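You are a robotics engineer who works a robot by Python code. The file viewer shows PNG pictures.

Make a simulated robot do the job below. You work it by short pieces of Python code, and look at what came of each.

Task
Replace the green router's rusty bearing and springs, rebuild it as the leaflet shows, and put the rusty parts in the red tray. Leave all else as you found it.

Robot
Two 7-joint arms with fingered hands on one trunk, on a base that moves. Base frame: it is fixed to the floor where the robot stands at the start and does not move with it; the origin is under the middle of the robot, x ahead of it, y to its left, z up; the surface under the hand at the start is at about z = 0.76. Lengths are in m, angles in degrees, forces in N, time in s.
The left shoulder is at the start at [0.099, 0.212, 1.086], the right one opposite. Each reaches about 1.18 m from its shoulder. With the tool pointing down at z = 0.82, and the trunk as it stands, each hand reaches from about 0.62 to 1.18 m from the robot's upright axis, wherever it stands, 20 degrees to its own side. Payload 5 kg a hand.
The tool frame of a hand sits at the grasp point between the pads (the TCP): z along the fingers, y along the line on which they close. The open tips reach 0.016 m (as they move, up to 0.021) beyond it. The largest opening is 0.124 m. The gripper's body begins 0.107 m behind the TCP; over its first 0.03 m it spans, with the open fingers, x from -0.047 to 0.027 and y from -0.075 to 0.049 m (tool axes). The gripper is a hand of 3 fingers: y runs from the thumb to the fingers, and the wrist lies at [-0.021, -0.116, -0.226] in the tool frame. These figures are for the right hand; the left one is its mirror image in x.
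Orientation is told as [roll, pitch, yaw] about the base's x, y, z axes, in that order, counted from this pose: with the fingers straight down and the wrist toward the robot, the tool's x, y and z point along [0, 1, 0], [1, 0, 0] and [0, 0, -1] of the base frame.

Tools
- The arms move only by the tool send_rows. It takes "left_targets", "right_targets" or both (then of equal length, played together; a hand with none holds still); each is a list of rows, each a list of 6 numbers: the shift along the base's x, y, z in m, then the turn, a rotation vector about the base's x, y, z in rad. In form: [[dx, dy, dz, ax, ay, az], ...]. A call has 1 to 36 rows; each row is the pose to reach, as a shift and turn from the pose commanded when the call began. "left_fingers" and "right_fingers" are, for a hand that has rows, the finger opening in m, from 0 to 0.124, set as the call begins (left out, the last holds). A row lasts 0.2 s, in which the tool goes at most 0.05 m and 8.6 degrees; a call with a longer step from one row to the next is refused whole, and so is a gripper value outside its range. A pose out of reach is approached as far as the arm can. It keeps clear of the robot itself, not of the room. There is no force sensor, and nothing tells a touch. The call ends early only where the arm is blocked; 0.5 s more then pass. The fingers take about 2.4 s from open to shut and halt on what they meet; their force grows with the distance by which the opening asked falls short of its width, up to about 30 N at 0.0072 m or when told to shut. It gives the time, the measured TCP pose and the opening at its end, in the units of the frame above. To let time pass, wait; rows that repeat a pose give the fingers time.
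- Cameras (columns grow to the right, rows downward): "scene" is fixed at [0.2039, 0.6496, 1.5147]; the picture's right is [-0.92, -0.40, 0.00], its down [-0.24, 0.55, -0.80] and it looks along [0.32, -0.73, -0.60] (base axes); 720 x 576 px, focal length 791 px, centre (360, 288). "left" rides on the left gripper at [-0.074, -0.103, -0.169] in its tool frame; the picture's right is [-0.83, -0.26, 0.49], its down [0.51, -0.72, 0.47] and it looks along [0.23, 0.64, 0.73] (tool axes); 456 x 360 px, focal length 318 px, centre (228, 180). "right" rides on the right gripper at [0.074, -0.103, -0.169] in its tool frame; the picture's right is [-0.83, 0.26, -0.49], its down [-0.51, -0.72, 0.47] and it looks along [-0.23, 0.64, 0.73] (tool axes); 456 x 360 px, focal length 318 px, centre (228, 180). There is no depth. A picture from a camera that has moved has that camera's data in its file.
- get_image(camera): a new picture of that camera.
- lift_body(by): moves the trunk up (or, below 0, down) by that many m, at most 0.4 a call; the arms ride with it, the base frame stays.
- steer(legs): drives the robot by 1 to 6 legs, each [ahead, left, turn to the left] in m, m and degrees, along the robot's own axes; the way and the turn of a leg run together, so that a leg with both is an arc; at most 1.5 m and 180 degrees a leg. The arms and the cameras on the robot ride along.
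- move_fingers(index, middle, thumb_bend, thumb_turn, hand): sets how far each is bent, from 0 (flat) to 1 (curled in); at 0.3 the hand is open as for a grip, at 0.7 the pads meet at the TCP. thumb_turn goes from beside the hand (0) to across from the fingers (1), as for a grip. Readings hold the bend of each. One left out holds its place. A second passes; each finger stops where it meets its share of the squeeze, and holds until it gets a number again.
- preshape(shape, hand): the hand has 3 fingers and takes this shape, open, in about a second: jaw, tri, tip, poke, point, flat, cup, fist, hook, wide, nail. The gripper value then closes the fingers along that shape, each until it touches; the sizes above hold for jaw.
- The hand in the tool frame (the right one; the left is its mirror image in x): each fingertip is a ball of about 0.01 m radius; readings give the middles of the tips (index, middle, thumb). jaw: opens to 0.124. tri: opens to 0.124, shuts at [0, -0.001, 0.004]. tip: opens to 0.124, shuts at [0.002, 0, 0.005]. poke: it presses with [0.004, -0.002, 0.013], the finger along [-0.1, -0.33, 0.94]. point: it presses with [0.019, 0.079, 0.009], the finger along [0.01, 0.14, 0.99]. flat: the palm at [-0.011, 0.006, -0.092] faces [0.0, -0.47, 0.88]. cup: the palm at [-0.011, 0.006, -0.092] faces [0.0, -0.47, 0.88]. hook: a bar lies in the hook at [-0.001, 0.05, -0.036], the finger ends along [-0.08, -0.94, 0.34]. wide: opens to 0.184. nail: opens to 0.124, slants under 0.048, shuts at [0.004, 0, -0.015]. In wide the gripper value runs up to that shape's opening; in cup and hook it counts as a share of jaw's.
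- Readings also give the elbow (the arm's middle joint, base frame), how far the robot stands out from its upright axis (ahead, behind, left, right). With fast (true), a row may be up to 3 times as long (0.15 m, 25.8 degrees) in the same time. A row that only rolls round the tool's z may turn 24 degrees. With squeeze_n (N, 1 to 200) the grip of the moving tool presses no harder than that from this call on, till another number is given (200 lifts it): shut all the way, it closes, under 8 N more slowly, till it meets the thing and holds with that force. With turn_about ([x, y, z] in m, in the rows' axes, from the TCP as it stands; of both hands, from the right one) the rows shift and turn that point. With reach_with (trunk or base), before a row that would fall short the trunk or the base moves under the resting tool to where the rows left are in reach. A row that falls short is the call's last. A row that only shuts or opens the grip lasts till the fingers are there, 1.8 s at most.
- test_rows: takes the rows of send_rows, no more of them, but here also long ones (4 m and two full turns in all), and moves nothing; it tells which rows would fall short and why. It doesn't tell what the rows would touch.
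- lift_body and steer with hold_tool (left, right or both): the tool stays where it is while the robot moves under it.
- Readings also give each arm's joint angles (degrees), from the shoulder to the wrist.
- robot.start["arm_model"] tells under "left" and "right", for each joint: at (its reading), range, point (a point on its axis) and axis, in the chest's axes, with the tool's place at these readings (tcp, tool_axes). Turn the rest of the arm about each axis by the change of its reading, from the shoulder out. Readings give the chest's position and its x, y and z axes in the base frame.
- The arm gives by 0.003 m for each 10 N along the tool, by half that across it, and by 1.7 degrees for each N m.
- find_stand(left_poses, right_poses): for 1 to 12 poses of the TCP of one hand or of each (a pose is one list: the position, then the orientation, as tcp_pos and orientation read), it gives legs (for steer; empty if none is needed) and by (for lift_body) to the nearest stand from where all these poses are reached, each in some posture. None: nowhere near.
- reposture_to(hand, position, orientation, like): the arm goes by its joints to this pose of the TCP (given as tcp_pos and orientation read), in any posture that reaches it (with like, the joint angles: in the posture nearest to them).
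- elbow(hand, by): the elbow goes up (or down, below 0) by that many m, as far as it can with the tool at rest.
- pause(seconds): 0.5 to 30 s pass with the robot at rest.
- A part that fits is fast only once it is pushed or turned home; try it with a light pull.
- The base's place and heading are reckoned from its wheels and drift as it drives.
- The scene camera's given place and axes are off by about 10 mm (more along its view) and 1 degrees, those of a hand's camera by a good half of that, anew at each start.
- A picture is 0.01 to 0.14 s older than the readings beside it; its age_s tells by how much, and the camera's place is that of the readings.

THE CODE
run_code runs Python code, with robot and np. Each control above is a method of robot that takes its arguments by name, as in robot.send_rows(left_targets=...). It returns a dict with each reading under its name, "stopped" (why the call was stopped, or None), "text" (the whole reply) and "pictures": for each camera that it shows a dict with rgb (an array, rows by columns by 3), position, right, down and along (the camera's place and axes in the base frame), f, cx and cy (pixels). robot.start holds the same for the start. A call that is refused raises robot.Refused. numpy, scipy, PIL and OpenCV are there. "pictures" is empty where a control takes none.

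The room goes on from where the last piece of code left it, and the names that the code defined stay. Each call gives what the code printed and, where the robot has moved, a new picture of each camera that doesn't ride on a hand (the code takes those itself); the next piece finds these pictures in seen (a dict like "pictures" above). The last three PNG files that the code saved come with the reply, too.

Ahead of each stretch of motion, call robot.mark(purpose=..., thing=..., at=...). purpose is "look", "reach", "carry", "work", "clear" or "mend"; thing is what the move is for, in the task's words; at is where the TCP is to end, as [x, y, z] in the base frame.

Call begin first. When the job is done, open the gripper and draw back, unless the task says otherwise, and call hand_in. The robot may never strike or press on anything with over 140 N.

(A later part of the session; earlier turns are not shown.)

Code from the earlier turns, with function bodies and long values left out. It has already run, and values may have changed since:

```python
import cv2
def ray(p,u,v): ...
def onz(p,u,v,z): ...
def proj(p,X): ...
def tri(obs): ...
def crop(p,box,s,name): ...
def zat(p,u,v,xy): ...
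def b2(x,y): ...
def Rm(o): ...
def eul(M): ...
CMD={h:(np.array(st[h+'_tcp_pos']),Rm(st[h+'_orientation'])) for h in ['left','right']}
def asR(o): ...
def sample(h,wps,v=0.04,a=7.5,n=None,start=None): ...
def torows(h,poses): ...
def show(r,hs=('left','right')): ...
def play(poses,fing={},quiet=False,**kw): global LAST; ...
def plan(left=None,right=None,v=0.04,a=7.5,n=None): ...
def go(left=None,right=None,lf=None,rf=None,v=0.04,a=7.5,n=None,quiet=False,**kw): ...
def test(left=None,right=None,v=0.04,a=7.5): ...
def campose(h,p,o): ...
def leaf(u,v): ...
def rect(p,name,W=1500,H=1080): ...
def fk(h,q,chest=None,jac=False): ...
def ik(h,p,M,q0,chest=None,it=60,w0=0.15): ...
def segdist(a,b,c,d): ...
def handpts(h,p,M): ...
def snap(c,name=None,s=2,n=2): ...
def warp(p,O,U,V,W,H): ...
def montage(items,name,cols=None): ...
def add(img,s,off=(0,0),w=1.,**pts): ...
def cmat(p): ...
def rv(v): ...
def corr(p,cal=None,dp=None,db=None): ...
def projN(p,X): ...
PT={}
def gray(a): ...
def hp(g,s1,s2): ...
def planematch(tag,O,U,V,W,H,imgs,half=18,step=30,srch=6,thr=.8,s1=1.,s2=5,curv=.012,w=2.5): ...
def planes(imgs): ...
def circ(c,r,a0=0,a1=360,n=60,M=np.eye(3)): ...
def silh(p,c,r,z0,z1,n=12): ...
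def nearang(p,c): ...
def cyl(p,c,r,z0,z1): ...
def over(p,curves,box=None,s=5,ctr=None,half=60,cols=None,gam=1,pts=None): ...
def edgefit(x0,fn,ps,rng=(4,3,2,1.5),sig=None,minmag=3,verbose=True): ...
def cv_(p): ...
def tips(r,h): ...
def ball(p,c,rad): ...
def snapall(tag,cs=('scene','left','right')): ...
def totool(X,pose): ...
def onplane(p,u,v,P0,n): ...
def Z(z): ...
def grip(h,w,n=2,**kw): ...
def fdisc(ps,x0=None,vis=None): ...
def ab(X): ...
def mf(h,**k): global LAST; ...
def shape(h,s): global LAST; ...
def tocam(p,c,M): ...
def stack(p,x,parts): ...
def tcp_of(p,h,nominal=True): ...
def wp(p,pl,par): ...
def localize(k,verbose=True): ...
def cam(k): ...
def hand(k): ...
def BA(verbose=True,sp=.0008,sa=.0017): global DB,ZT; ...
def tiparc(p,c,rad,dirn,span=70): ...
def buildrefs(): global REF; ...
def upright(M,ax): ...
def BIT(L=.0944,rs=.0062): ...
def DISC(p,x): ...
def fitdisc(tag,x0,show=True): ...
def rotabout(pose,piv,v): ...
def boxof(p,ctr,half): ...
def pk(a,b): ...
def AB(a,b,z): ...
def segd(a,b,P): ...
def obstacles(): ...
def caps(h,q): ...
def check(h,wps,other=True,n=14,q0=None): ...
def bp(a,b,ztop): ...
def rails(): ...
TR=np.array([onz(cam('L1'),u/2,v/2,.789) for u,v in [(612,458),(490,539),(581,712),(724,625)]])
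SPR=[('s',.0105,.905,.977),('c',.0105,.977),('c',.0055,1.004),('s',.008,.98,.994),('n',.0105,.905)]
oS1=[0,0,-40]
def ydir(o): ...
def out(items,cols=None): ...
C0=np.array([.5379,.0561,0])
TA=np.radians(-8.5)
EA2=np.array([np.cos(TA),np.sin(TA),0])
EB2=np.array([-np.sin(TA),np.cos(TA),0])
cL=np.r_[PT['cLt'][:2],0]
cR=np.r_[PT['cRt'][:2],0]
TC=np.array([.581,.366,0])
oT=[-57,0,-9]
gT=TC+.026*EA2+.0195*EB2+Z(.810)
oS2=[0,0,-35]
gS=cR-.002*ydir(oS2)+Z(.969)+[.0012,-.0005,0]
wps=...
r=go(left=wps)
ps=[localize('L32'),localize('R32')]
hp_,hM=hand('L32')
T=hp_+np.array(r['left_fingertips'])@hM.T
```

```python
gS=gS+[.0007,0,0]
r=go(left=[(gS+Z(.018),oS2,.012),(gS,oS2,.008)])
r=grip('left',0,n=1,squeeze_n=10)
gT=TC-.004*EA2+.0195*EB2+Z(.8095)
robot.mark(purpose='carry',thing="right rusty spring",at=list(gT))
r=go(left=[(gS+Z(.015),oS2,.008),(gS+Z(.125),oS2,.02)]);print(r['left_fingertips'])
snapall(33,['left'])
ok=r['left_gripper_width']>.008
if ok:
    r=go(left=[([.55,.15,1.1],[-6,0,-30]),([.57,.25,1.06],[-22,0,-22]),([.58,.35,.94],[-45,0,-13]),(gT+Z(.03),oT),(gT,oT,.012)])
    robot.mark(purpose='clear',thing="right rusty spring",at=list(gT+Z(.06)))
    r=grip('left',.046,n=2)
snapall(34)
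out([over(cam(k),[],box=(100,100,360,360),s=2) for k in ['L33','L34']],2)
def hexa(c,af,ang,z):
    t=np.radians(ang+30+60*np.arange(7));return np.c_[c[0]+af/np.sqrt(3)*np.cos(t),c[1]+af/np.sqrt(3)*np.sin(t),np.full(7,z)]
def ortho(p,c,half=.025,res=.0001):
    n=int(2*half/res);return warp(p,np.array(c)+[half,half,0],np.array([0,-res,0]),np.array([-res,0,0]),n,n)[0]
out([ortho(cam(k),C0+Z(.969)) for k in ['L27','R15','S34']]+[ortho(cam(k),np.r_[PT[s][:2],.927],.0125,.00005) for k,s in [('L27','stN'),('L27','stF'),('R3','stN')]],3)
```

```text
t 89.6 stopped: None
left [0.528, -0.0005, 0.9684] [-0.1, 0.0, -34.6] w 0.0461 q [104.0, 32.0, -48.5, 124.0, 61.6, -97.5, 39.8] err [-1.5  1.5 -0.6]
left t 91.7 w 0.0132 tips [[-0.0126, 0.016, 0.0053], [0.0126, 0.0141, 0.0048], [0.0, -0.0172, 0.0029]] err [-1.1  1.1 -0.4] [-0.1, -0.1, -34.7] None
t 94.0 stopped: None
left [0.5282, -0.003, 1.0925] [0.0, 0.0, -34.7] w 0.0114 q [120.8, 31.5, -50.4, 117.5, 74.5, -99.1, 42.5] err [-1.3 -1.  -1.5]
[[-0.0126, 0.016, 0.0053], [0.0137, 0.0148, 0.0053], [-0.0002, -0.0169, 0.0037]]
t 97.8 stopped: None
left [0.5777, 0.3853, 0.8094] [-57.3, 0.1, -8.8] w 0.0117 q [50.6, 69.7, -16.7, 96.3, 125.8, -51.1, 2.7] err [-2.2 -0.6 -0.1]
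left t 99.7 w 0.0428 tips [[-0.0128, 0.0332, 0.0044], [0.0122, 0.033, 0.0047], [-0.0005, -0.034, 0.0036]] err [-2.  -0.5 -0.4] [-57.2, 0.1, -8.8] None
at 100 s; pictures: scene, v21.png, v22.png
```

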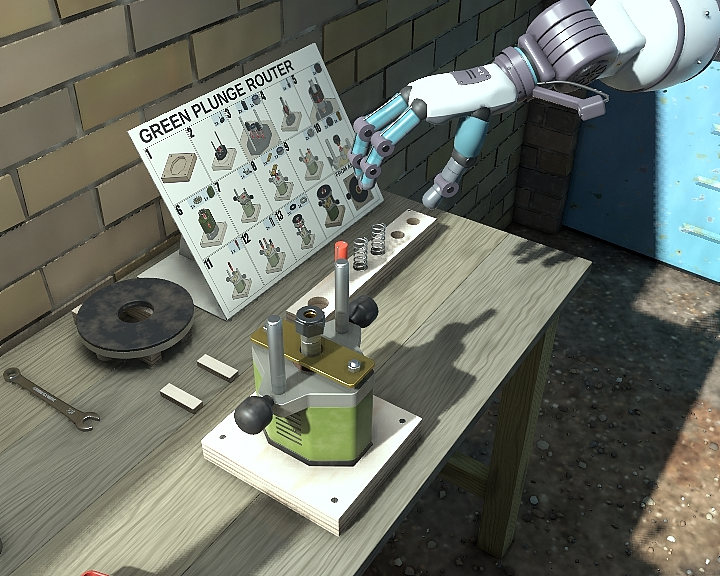

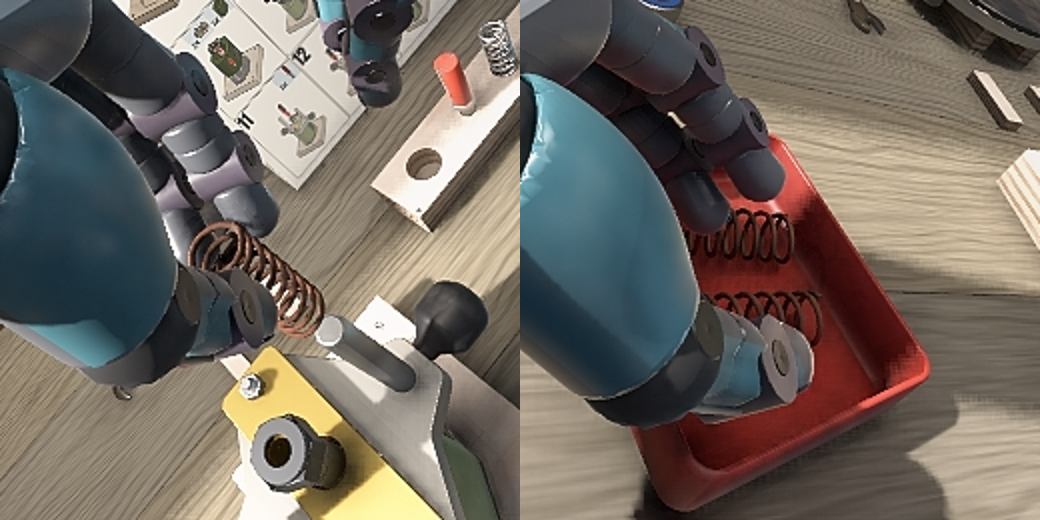

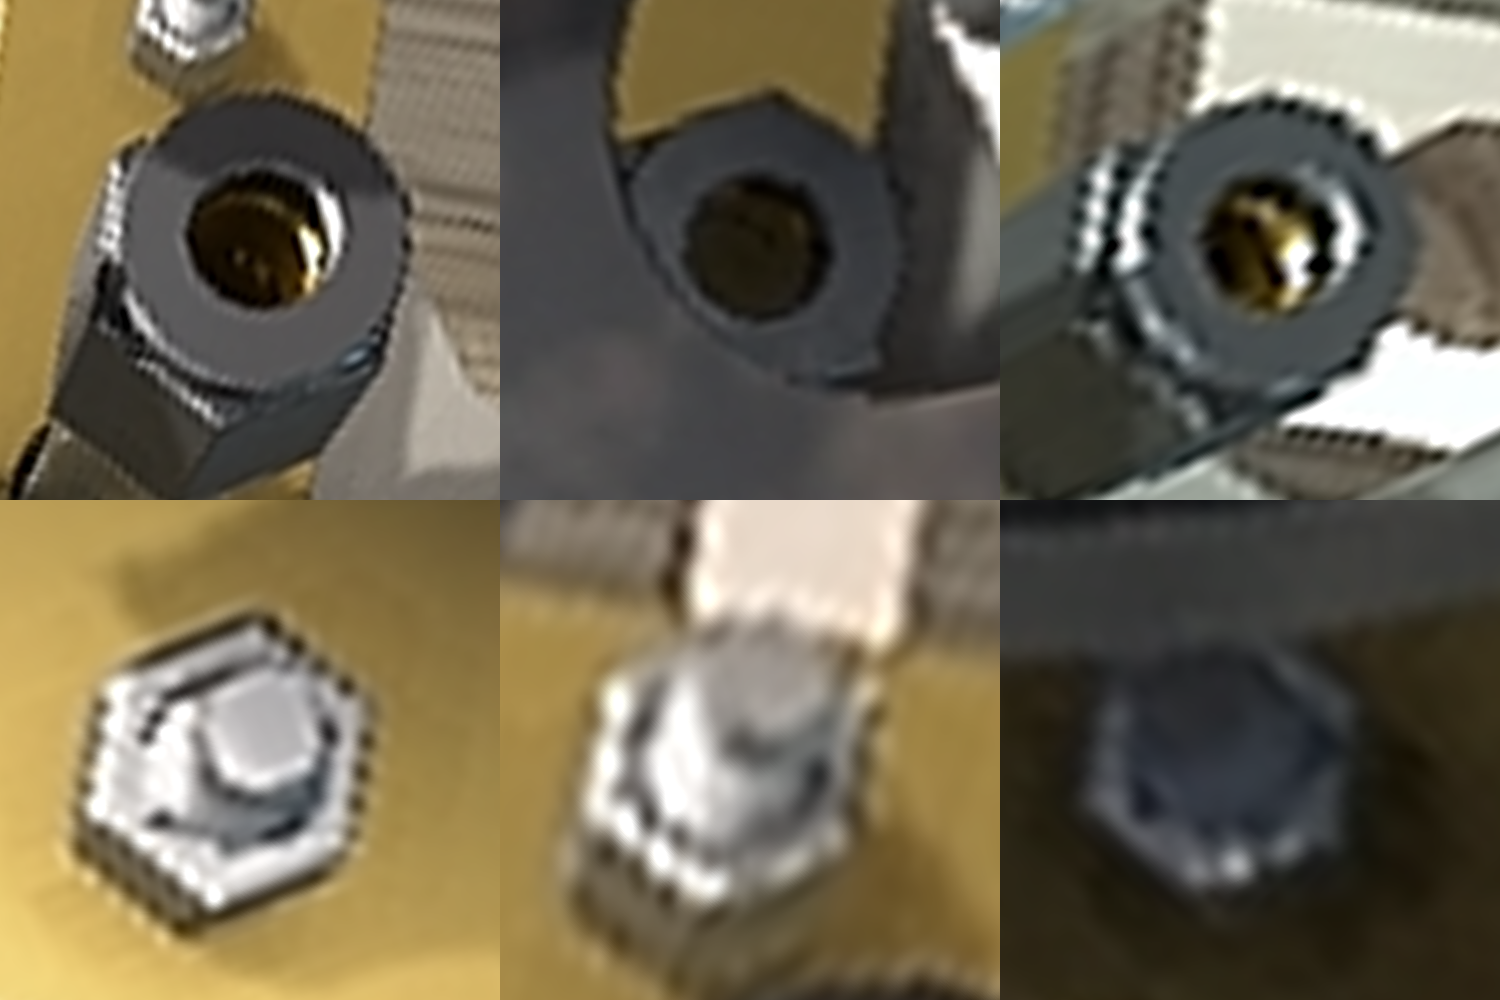

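```python
YR=-8.5
WL=([.59,.235,1.015],[0,-36,-76])
oC=[0,0,YR-30];gC=C0-.0005*ydir(oC)+Z(.967)
wl=[(gT+Z(.04),oT,.025),([.59,.34,.95],[-30,-12,-35]),WL];wr=[([.525,-.05,1.065],[0,-12,5]),(gC+Z(.07),[0,0,-28]),(gC+Z(.028),oC,.015)]
check('left',wl);check('right',wr)
robot.mark(purpose='reach',thing="collet nut",at=list(gC))
r=go(left=wl,right=wr,rf=.048)
snapall(35);ps=[cam('S35'),localize('L35'),localize('R35')];hp_,hM=hand('R35');print(hp_-CMD['right'][0]);T=hp_+np.array(r['right_fingertips'])@hM.T
def NUT(c,ang,z1=.968,z0=.951,af=.030): return [hexa(c,af,ang+30,z1),hexa(c,af,ang+30,z0),circ([c[0],c[1],z1+.003],.0145)]
out([over(p,NUT(C0,YR)+[ball(p,t,.0095) for t in T],ctr=C0+Z(.985),half=70,s=4) for p in ps],3)
```

```text
left ikerr 0.0 [ 78.  49. -12. 103. 115. -75. -40.] {'table': (0.064, 'hand')}
right ikerr 0.0 [ 155.   18. -102.  112.  -95.  101.  -52.] {'cols': (0.055, 'hand')}
t 103.1 stopped: None
left [0.588, 0.235, 1.0157] [0.0, -36.2, -75.9] w 0.043 q [78.3, 52.0, -15.1, 103.4, 117.7, -71.5, -41.7] err [-2.   0.   0.7]
right [0.5385, 0.056, 0.9939] [0.0, -0.1, -38.5] w 0.048 q [150.6, 18.4, -97.8, 112.0, -97.5, 105.1, -53.0] err [ 1.  -0.4 -1.1]
L35 133 dp [-0.8  0.5  0.2] [ 0.16 -0.04 -0.03] sd [0.34 0.23 0.36]
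R35 99 dp [0.2 0.3 0.8] [-0.01  0.12  0.02] sd [0.24 0.16 0.31]
[ 0.0007 -0.001  -0.0004]
at 103 s; pictures: scene, v23.png
```

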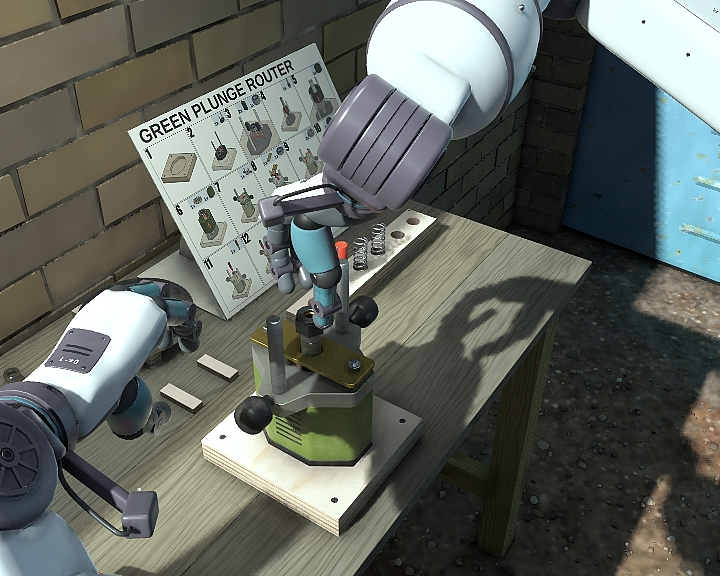

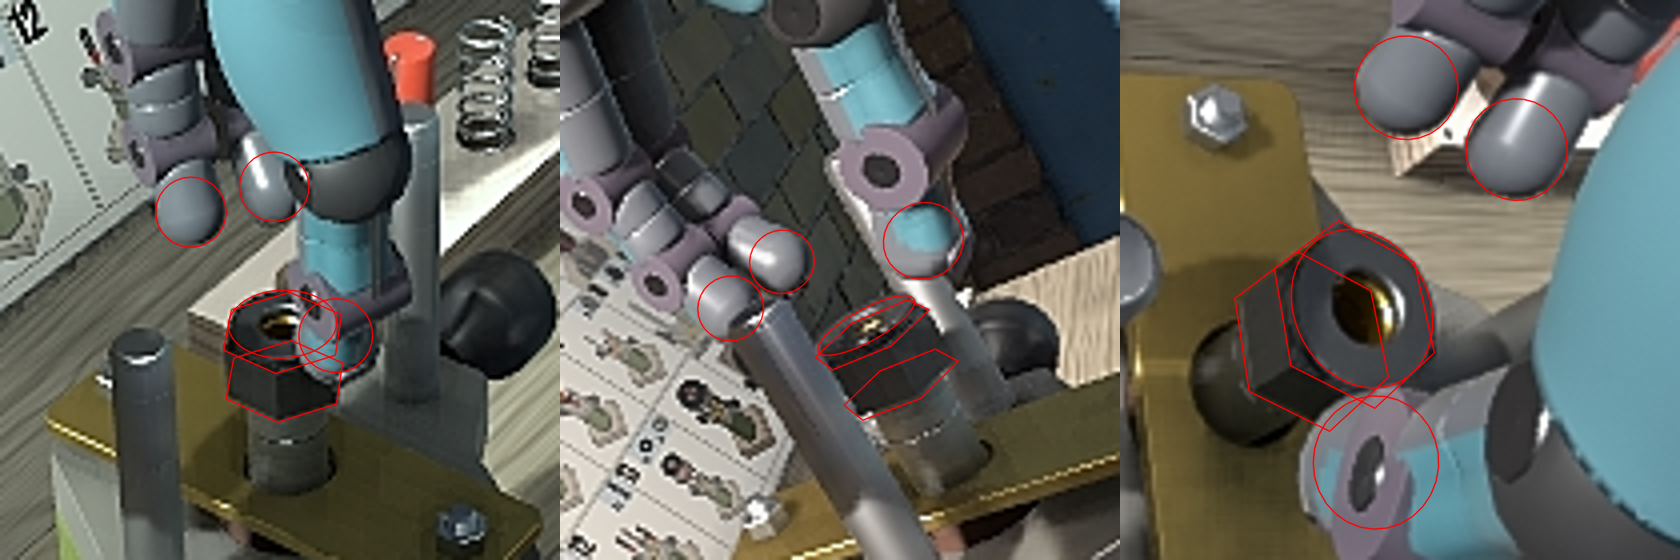

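```python
CC=C0+[-.0005,.0005,0]
def spin(c,y0,y1,z0,z1,dy=0.,step=15,ease=True):
    n=max(1,int(np.ceil(abs(y1-y0)/step)));t=np.arange(1,n+1)/n
    return [(np.r_[c[:2],z0+(z1-z0)*s]+dy*ydir([0,0,y0+(y1-y0)*s]),Rm([0,0,y0+(y1-y0)*s])) for s in t]
gC=CC+Z(.966)
r=go(right=[(gC+Z(.012),oC,.012),(gC,oC,.008)])
r=grip('right',0,n=1,squeeze_n=200)
ps=snapall(36)
robot.mark(purpose='work',thing="collet nut",at=list(gC))
r=play({'right':spin(CC,YR-30,YR+30,.966,.9663,step=8.5)});print(r['right_fingertips'])
ps2=snapall(37)
out([over(p,NUT(C0,YR)[:2],ctr=C0+Z(.965),half=60,s=4) for p in ps+ps2],3)
```

```text
t 104.2 stopped: None
right [0.538, 0.056, 0.9668] [0.1, 0.1, -38.4] w 0.048 q [148.7, 18.3, -99.1, 113.2, -99.4, 104.2, -51.2] err [ 0.6 -0.6  0.8]
right t 106.0 w 0.0215 tips [[0.0114, 0.0191, 0.0047], [-0.0122, 0.0191, 0.0043], [0.0001, -0.0241, 0.0028]] err [ 0.9 -0.8  0.9] [0.1, 0.0, -38.5] None
t 108.3 stopped: None
right [0.5398, 0.0557, 0.9661] [-0.1, -0.2, 21.4] w 0.0211 q [145.5, 33.3, -96.1, 121.4, -109.4, 71.8, -107.6] err [ 2.4 -0.9 -0.2]
[[0.0114, 0.0191, 0.0047], [-0.0122, 0.0191, 0.0043], [-0.0001, -0.0239, 0.0026]]
at 108 s; pictures: scene, v24.png
```

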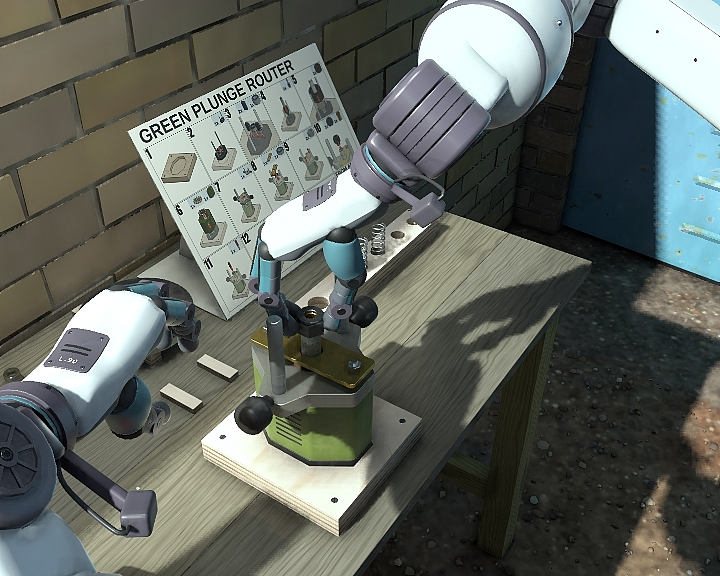

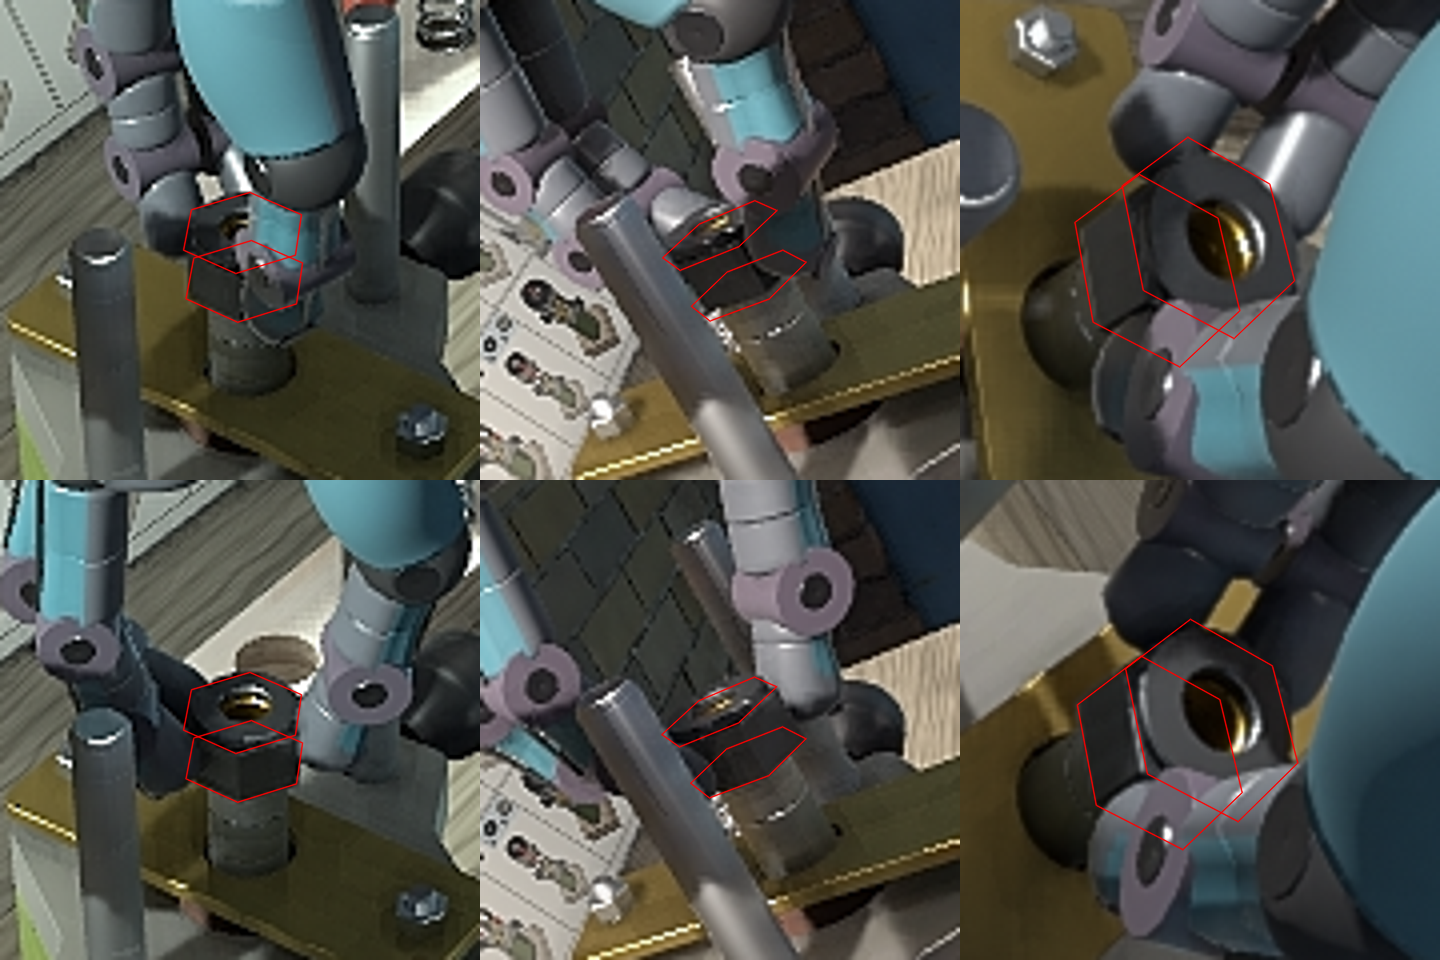

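```python
oC2=[0,0,YR+30]
robot.mark(purpose='work',thing="collet nut",at=list(gC+Z(.004)))
r=go(right=[(gC+Z(.0045),oC2,.0025)]);print(r['right_fingertips'])
ps3=snapall(38)
out([over(p,NUT(C0,YR)[:2],ctr=C0+Z(.95),half=40,s=7) for p in [ps2[0],ps2[1],ps3[0],ps3[1]]],2)
```

```text
t 109.1 stopped: None
right [0.5391, 0.0555, 0.9686] [-0.1, -0.2, 21.3] w 0.0211 q [145.6, 33.3, -96.0, 121.4, -109.1, 72.0, -107.7] err [ 1.7 -1.1 -1.9]
[[0.0114, 0.0191, 0.0047], [-0.0131, 0.0195, 0.005], [0.0001, -0.0243, 0.0037]]
at 109 s; pictures: scene, v25.png
```

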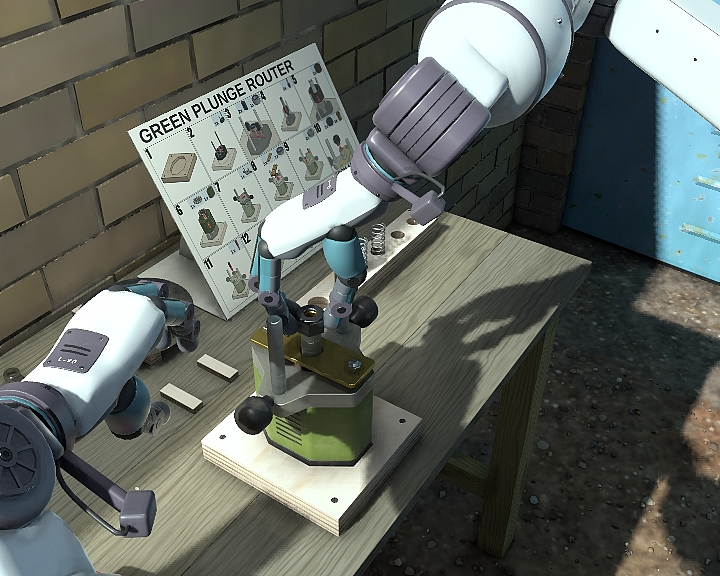

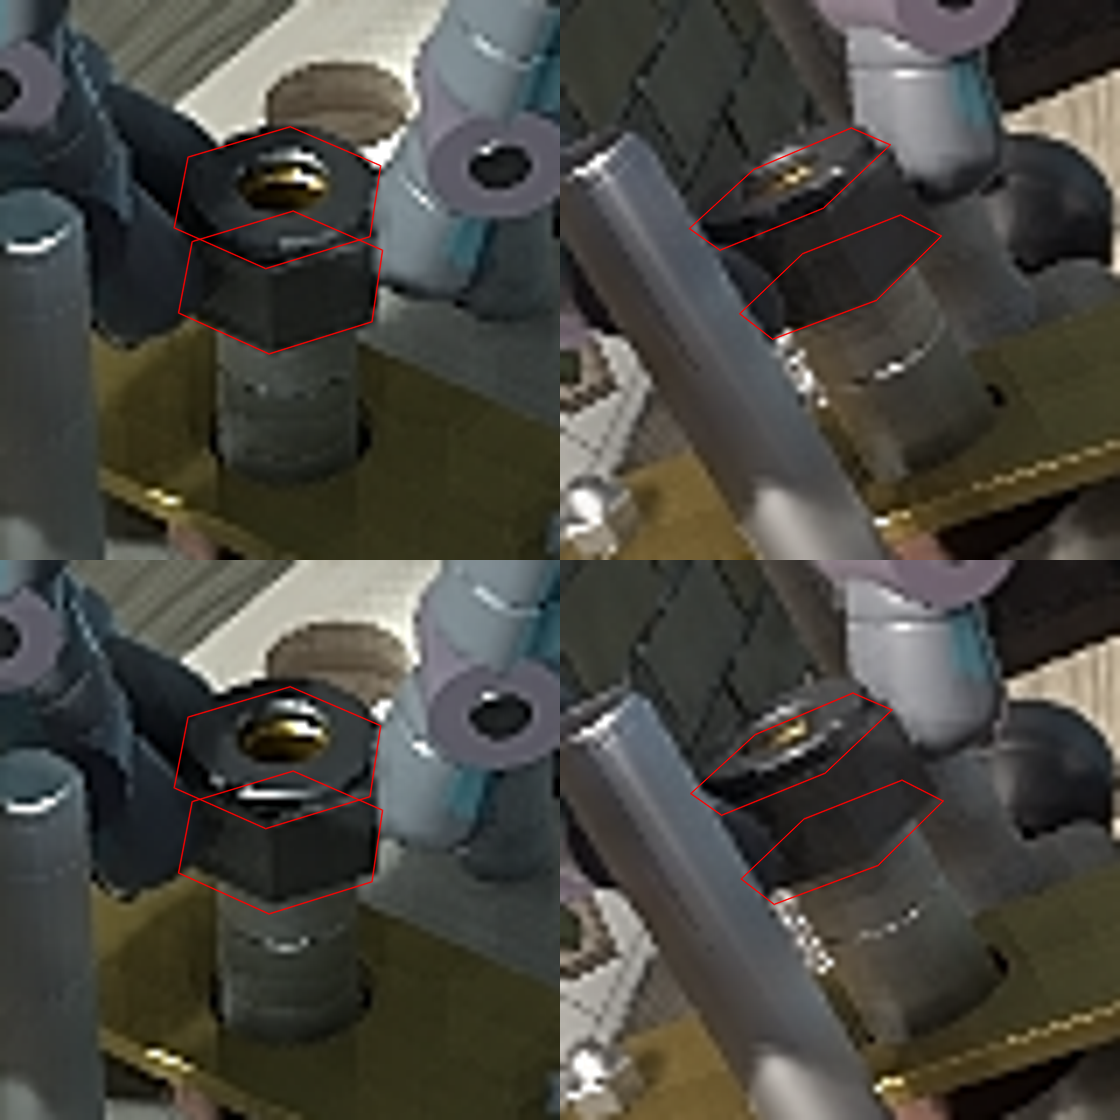

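```python
r=go(right=[(gC+Z(.0085),oC2,.002)]);print(r['right_fingertips'])
ps3=snapall(39)
out([over(p,NUT(C0,YR)[:2],ctr=C0+Z(.95),half=40,s=7) for p in [ps3[0],ps3[1]]],2)
```

```text
t 110.1 stopped: None
right [0.5377, 0.0554, 0.9692] [-0.1, -0.1, 21.4] w 0.0208 q [145.8, 33.4, -95.8, 121.5, -108.9, 72.1, -107.8] err [ 0.3 -1.2 -5.3]
[[0.0118, 0.0204, 0.0046], [-0.0131, 0.0195, 0.005], [-0.0003, -0.0231, 0.0024]]
at 110 s; pictures: scene, v26.png
```

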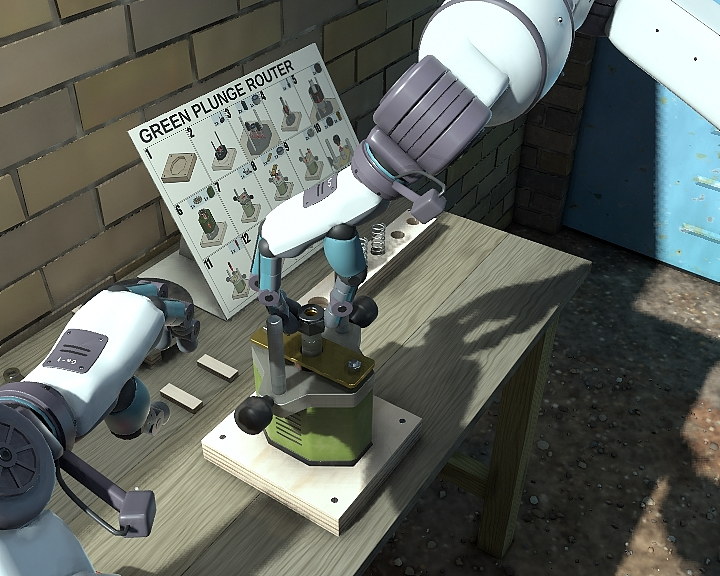

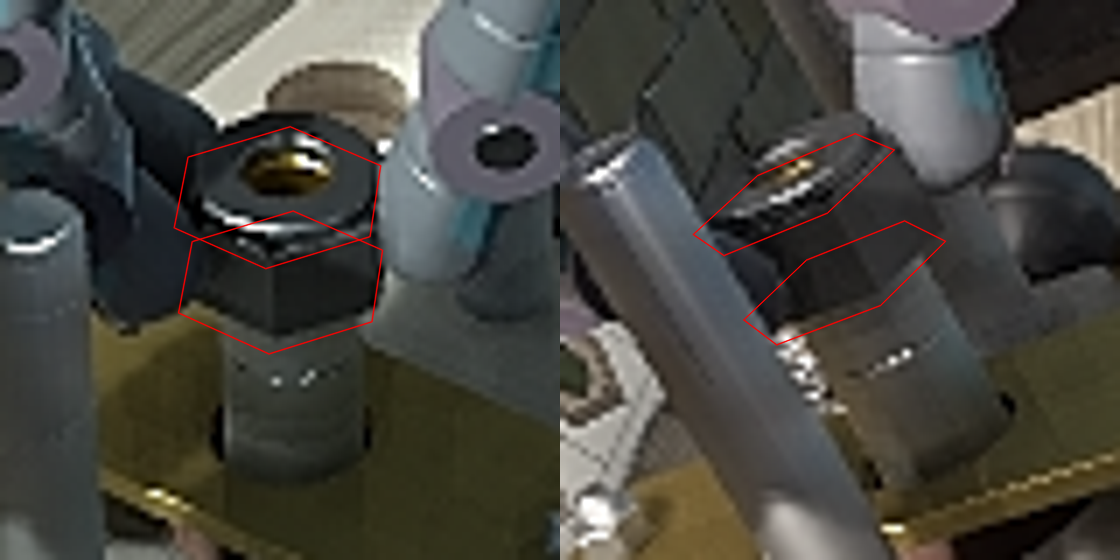

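```python
oS=boxof(ps2[0],C0+Z(.965),60);oL=boxof(ps2[1],C0+Z(.965),60)
hp_,hM=hand('R37')
for n,a,b in [('idx PIP',(75,168),(61,205)),('thumb IP',(370,213),(333,121))]:
    X,e=tri([(ps2[0],*(oS+np.array(a)/4)),(ps2[1],*(oL+np.array(b)/4))]);print(n,(X-hp_)@hM,X[2],e)
check('right',[(gC,[0,0,YR+70])],n=4);check('right',[(gC,[0,0,YR-55])],n=8)
test(right=[(gC,[0,0,YR+70]),(gC,[0,0,YR-55])])
out([over(cam('S37'),[],box=(235,225,375,365),s=5),over(cam('S35'),[],box=(235,205,375,345),s=5)])
```

```text
idx PIP [ 0.0245  0.0385 -0.0415] 1.007099086662089 [array([0.1, 0.1]), array([-0.1,  0. ])]
thumb IP [ 0.0058 -0.0355 -0.0169] 0.9821600749713959 [array([-0.2, -0.2]), array([0.3, 0. ])]
right ikerr 0.0 [ 139.   38.  -91.  115.  -89.   56. -161.] {'cols': (0.031, 'hand'), 'other': (0.057, 'hand')}
right ikerr 0.0 [ 157.   11. -109.  105.  -82.  103.  -31.] {'cols': (0.027, 'hand'), 'other': (0.017, 'cam')}
every row is in reach
right fingertips at the last pose, as now bent (base frame): [[0.557, 0.043, 0.961], [0.535, 0.033, 0.961], [0.527, 0.076, 0.963]]
at 110 s; pictures: scene, v27.png
```

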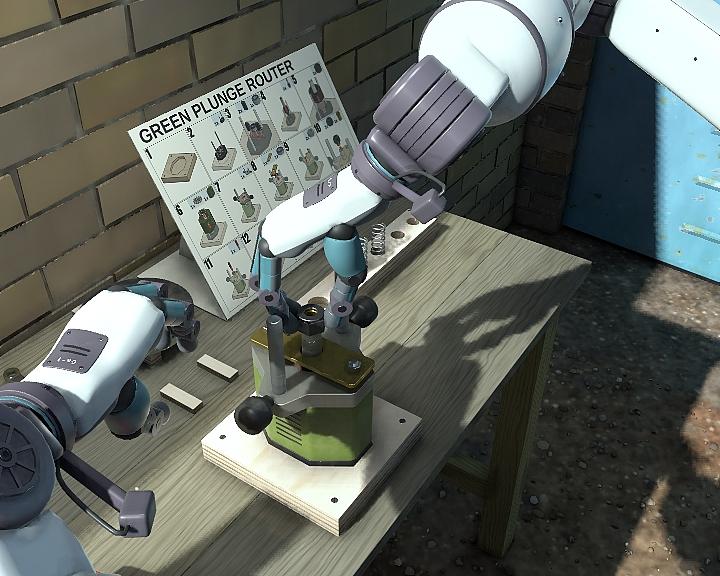

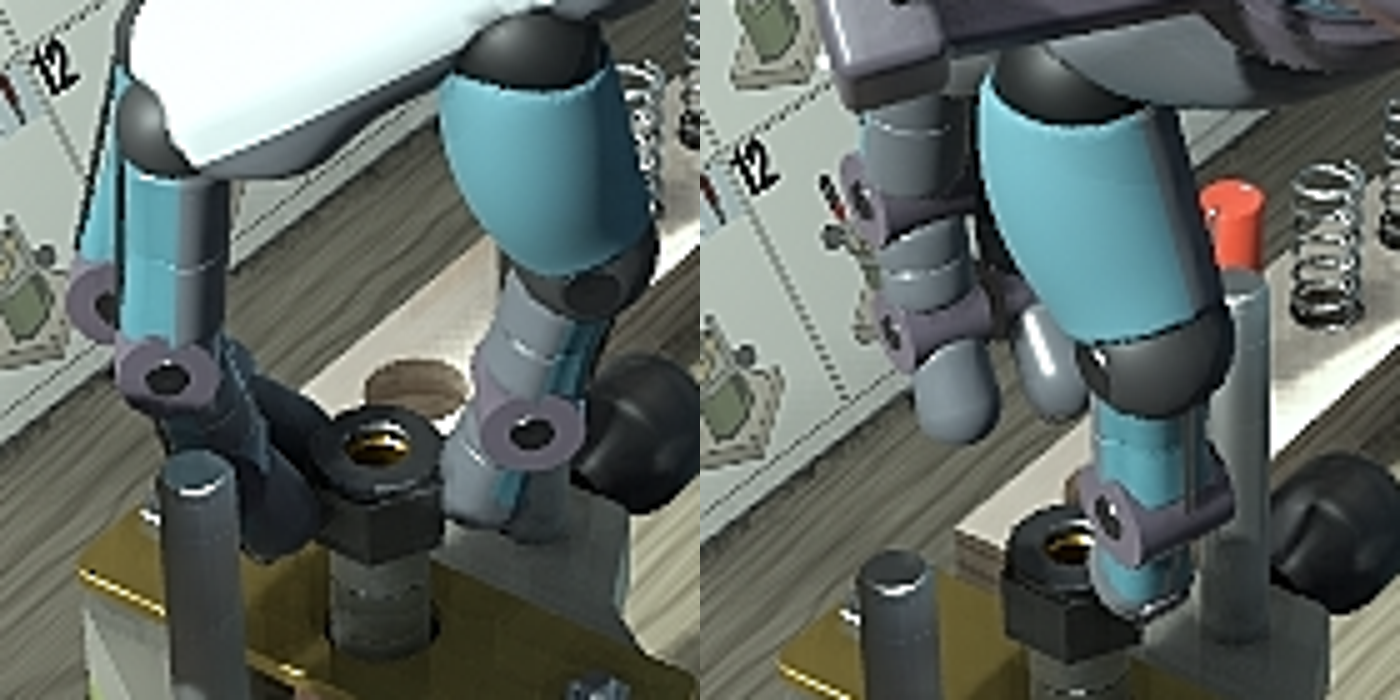

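```python
def hold(h,n=1): return [CMD[h]]*n
CC=C0+[-.0008,.0008,0]
WL=([.595,.26,1.0],[0,-38,-76])
robot.mark(purpose='work',thing="collet nut",at=list(gC))
pr=[(CC+Z(.9665),Rm([0,0,YR+30]))]+spin(CC,YR+30,YR+54,.9665,.9665,step=8.1)
r=play({'right':pr,'left':sample('left',[WL],n=len(pr))},quiet=True)
turned=84;tiles=[]
def stroke(h,c,y0,y1,z0,z1,wo,step=18,back=22,**kw):
    ycur=eul(CMD[h][1])[2]
    r=play({h:hold(h)+spin(c,ycur,y0,CMD[h][0][2],z0,step=back)},{h:wo},quiet=True)
    if r['stopped']: return r
    r=play({h:hold(h)+spin(c,y0,y1,z0,z1,step=step)},{h:0.},quiet=True,**kw)
    print('t',r['clock'],'w',r[h+'_gripper_width'],r[h+'_orientation'],'err',((np.array(r[h+'_tcp_pos'])-CMD[h][0])*1e3).round(1),r[h+'_fingertips'],r['stopped']);return r
def nutview(tag):
    snapall(tag,['scene','left']);pl=localize('L'+str(tag),False)
    return [over(p,NUT(C0,YR)[1:2]+[circ(C0+Z(.9375),.011)],ctr=C0+Z(.95),half=28,s=7,gam=.7) for p in [cam('S'+str(tag)),pl]]
tiles+=nutview(40)
for i in range(3):
    r=stroke('right',CC,YR-54,YR+54,.9665,.967,.041);turned+=108
    if r['stopped']: break
    tiles+=nutview(41+i)
out(tiles[0::2]+tiles[1::2],len(tiles)//2)
```

```text
t 117.4 w 0.0189 [-0.3, -0.2, 45.5] err [ 0.1 -0.5 -1.7] [[0.0139, 0.0169, 0.005], [-0.0128, 0.0214, 0.0048], [0.0004, -0.0216, 0.0029]] None
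t 122.8 w 0.0217 [-0.1, 0.1, 45.7] err [ 1.  -0.8 -1. ] [[0.0112, 0.0199, 0.0045], [-0.0133, 0.0176, 0.0034], [0.0, -0.0225, 0.0032]] None
t 128.3 w 0.0199 [-0.3, -0.3, 46.0] err [ 0.8  0.1 -0.3] [[0.0141, 0.0202, 0.0051], [-0.0143, 0.0162, 0.0042], [-0.0013, -0.0217, 0.0033]] None
at 128 s; pictures: scene, v28.png
```

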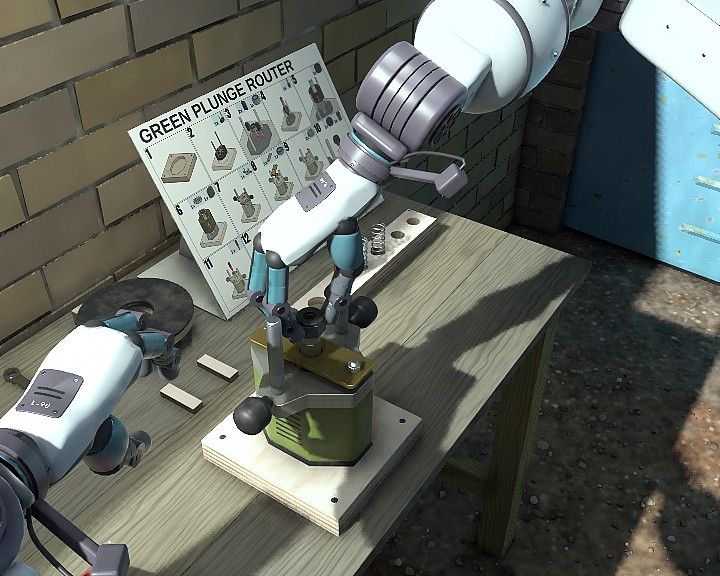

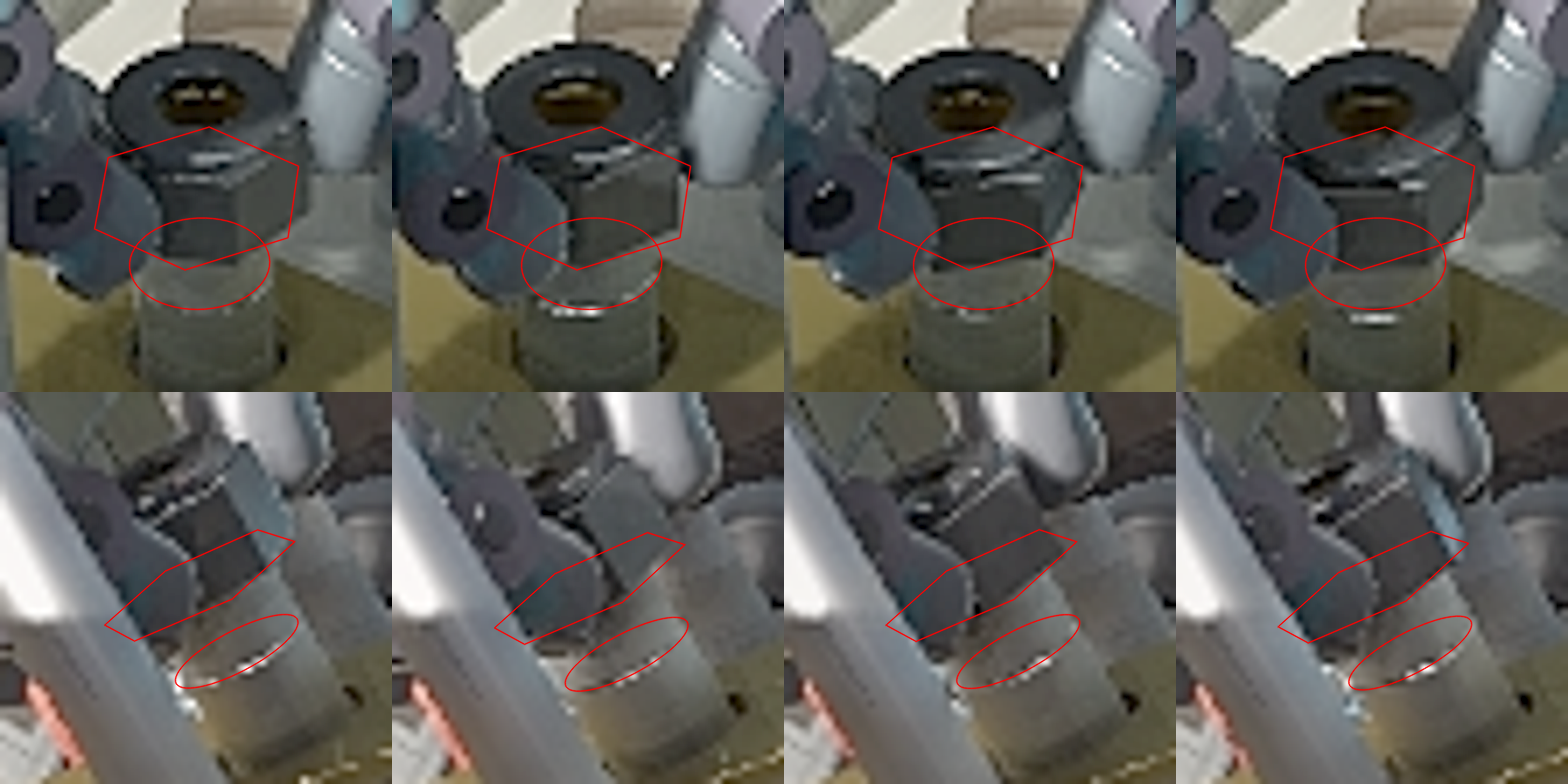

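```python
def unwrap(p,c,r,z0,z1,span=75,res=.0001):
    a=np.radians(nearang(p,c)+np.arange(-span,span,np.degrees(res/r)));z=np.arange(z1,z0,-res)
    A,Zz=np.meshgrid(a,z);X=np.stack([c[0]+r*np.cos(A),c[1]+r*np.sin(A),Zz],-1);uv=projN(p,X)-.5
    return cv2.remap(p['rgb'],uv[...,0].astype('f4'),uv[...,1].astype('f4'),cv2.INTER_CUBIC)
def stretch(a):
    g=gray(a);g=g-cv2.GaussianBlur(g,(0,0),40);return cv2.cvtColor(np.clip(128+g*9,0,255).astype('u1'),cv2.COLOR_GRAY2RGB)
snap('left','L43b',0,n=12);snap('scene','S43b',0,n=12);snap('right','R43',0,n=12)
t=[unwrap(cam(k),C0,.011,.92,.952) for k in ['L40','L41','L42','L43','S40','S41','S42','S43']]
out([stretch(x) for x in t],4)
out([over(cam('R43'),[],ctr=C0+Z(.95),half=60,s=7,gam=.7),over(cam('L27'),[],ctr=C0+Z(.94),half=60,s=7,gam=.7)])
```

```text
at 128 s; pictures: v29.png, v30.png
```

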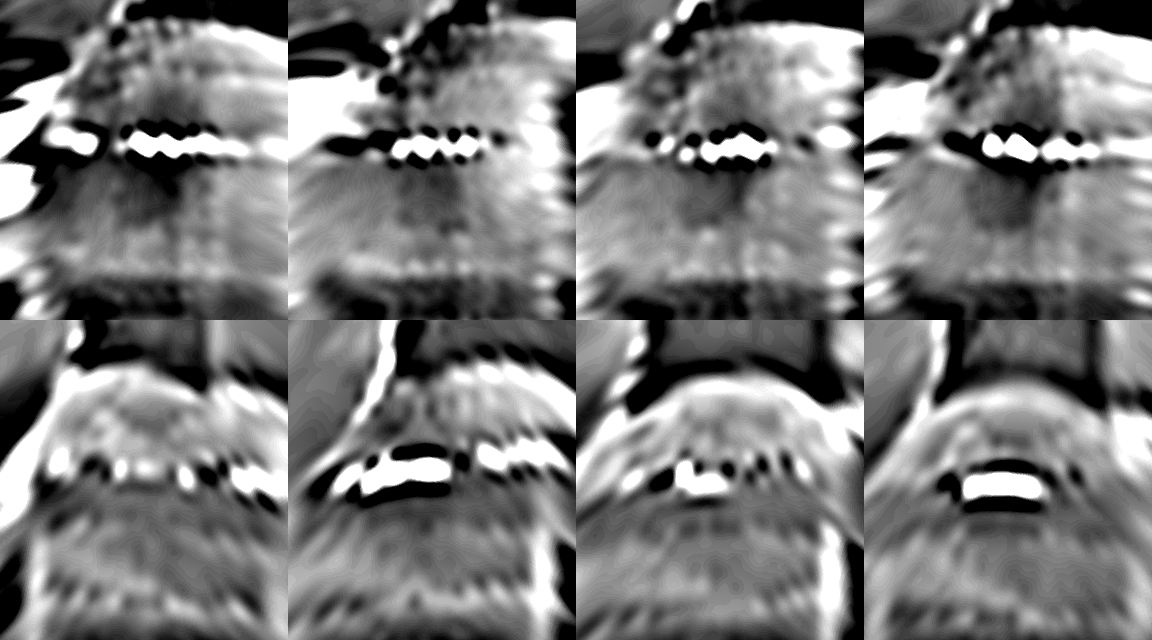

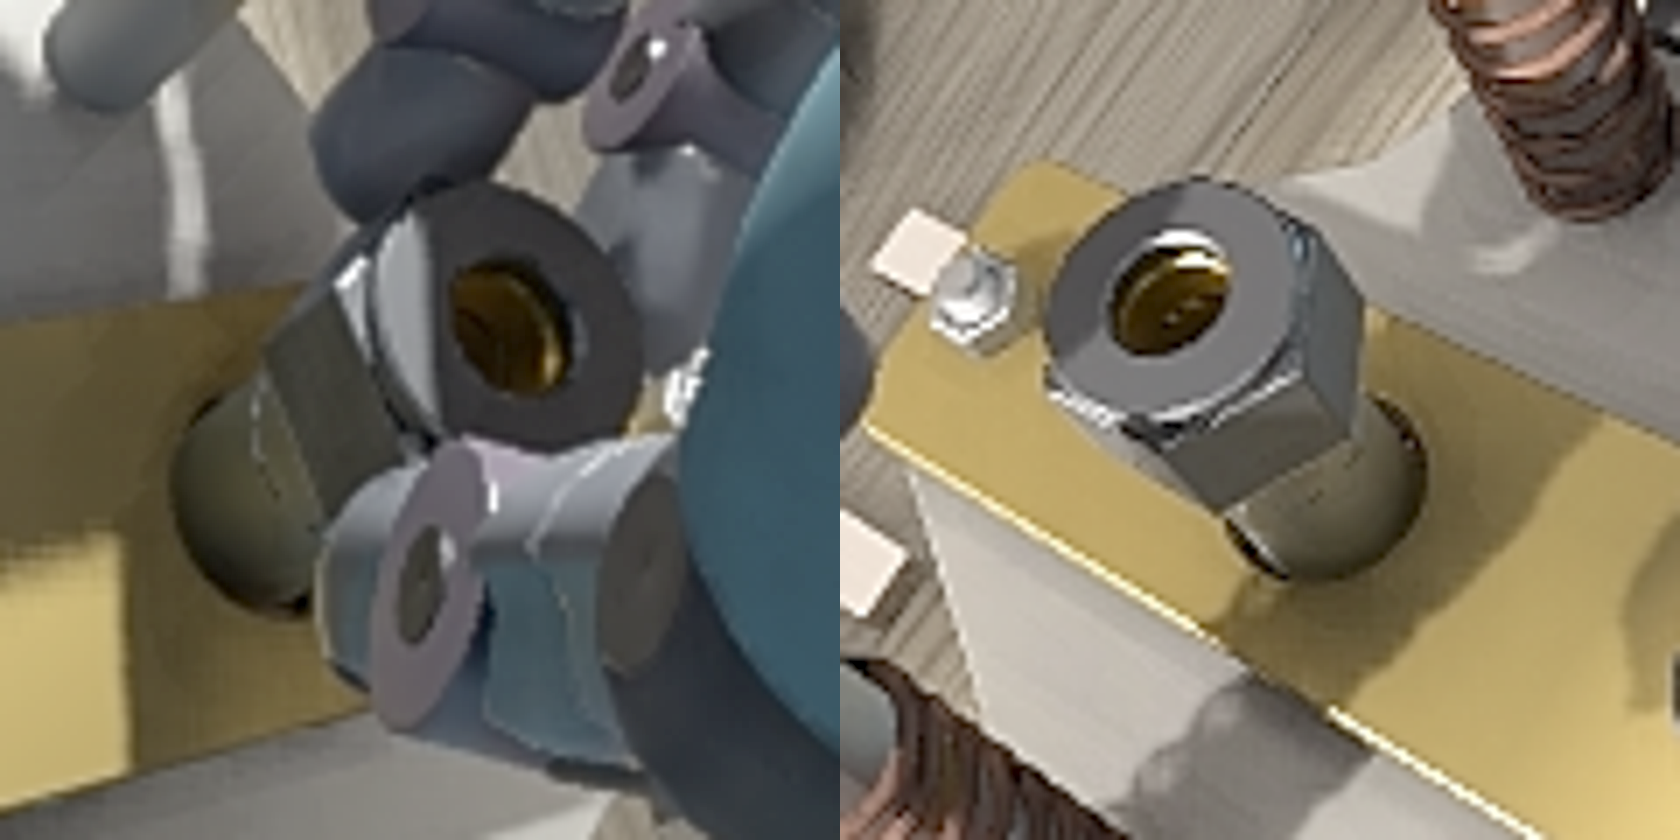

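```python
robot.mark(purpose='work',thing="collet nut",at=list(CC+Z(.9665)))
r=play({'right':hold('right')+spin(CC,YR+54,YR-30,.967,.9665,step=21)},{'right':.041})
snapall(44);
def fittop(tag,show):
    ps=[cam('S%s'%tag),localize('L%s'%tag,False),localize('R%s'%tag,False)]
    def fn(x,p):
        a=nearang(p,x);return [circ(x[:3],.0145,a+110,a+250,24),circ(x[:3],.0077,a-70,a+70,16)]
    x=edgefit([*C0[:2],.971],fn,ps,rng=(2.5,2,1.5,1));show+=[over(p,fn(x,p)+[circ(C0+Z(.9375),.011)],ctr=C0+Z(.955),half=32,s=7,gam=.7) for p in ps];return x
t=[];fittop(35,t);fittop(44,t);out(t,3)
```

```text
t 131.0 stopped: None
right [0.5377, 0.0562, 0.9673] [0.2, 0.1, -38.5] w 0.0423 q [151.2, 17.6, -101.6, 113.0, -97.7, 101.6, -50.6] err [ 0.6 -0.7  0.8]
fit [0.5371 0.056  0.9719] [(32, np.float64(0.31)), (26, np.float64(0.33)), (31, np.float64(0.26))]
fit [0.5381 0.0559 0.9707] [(28, np.float64(0.51)), (29, np.float64(0.43)), (39, np.float64(0.22))]
at 131 s; pictures: scene, v31.png
```

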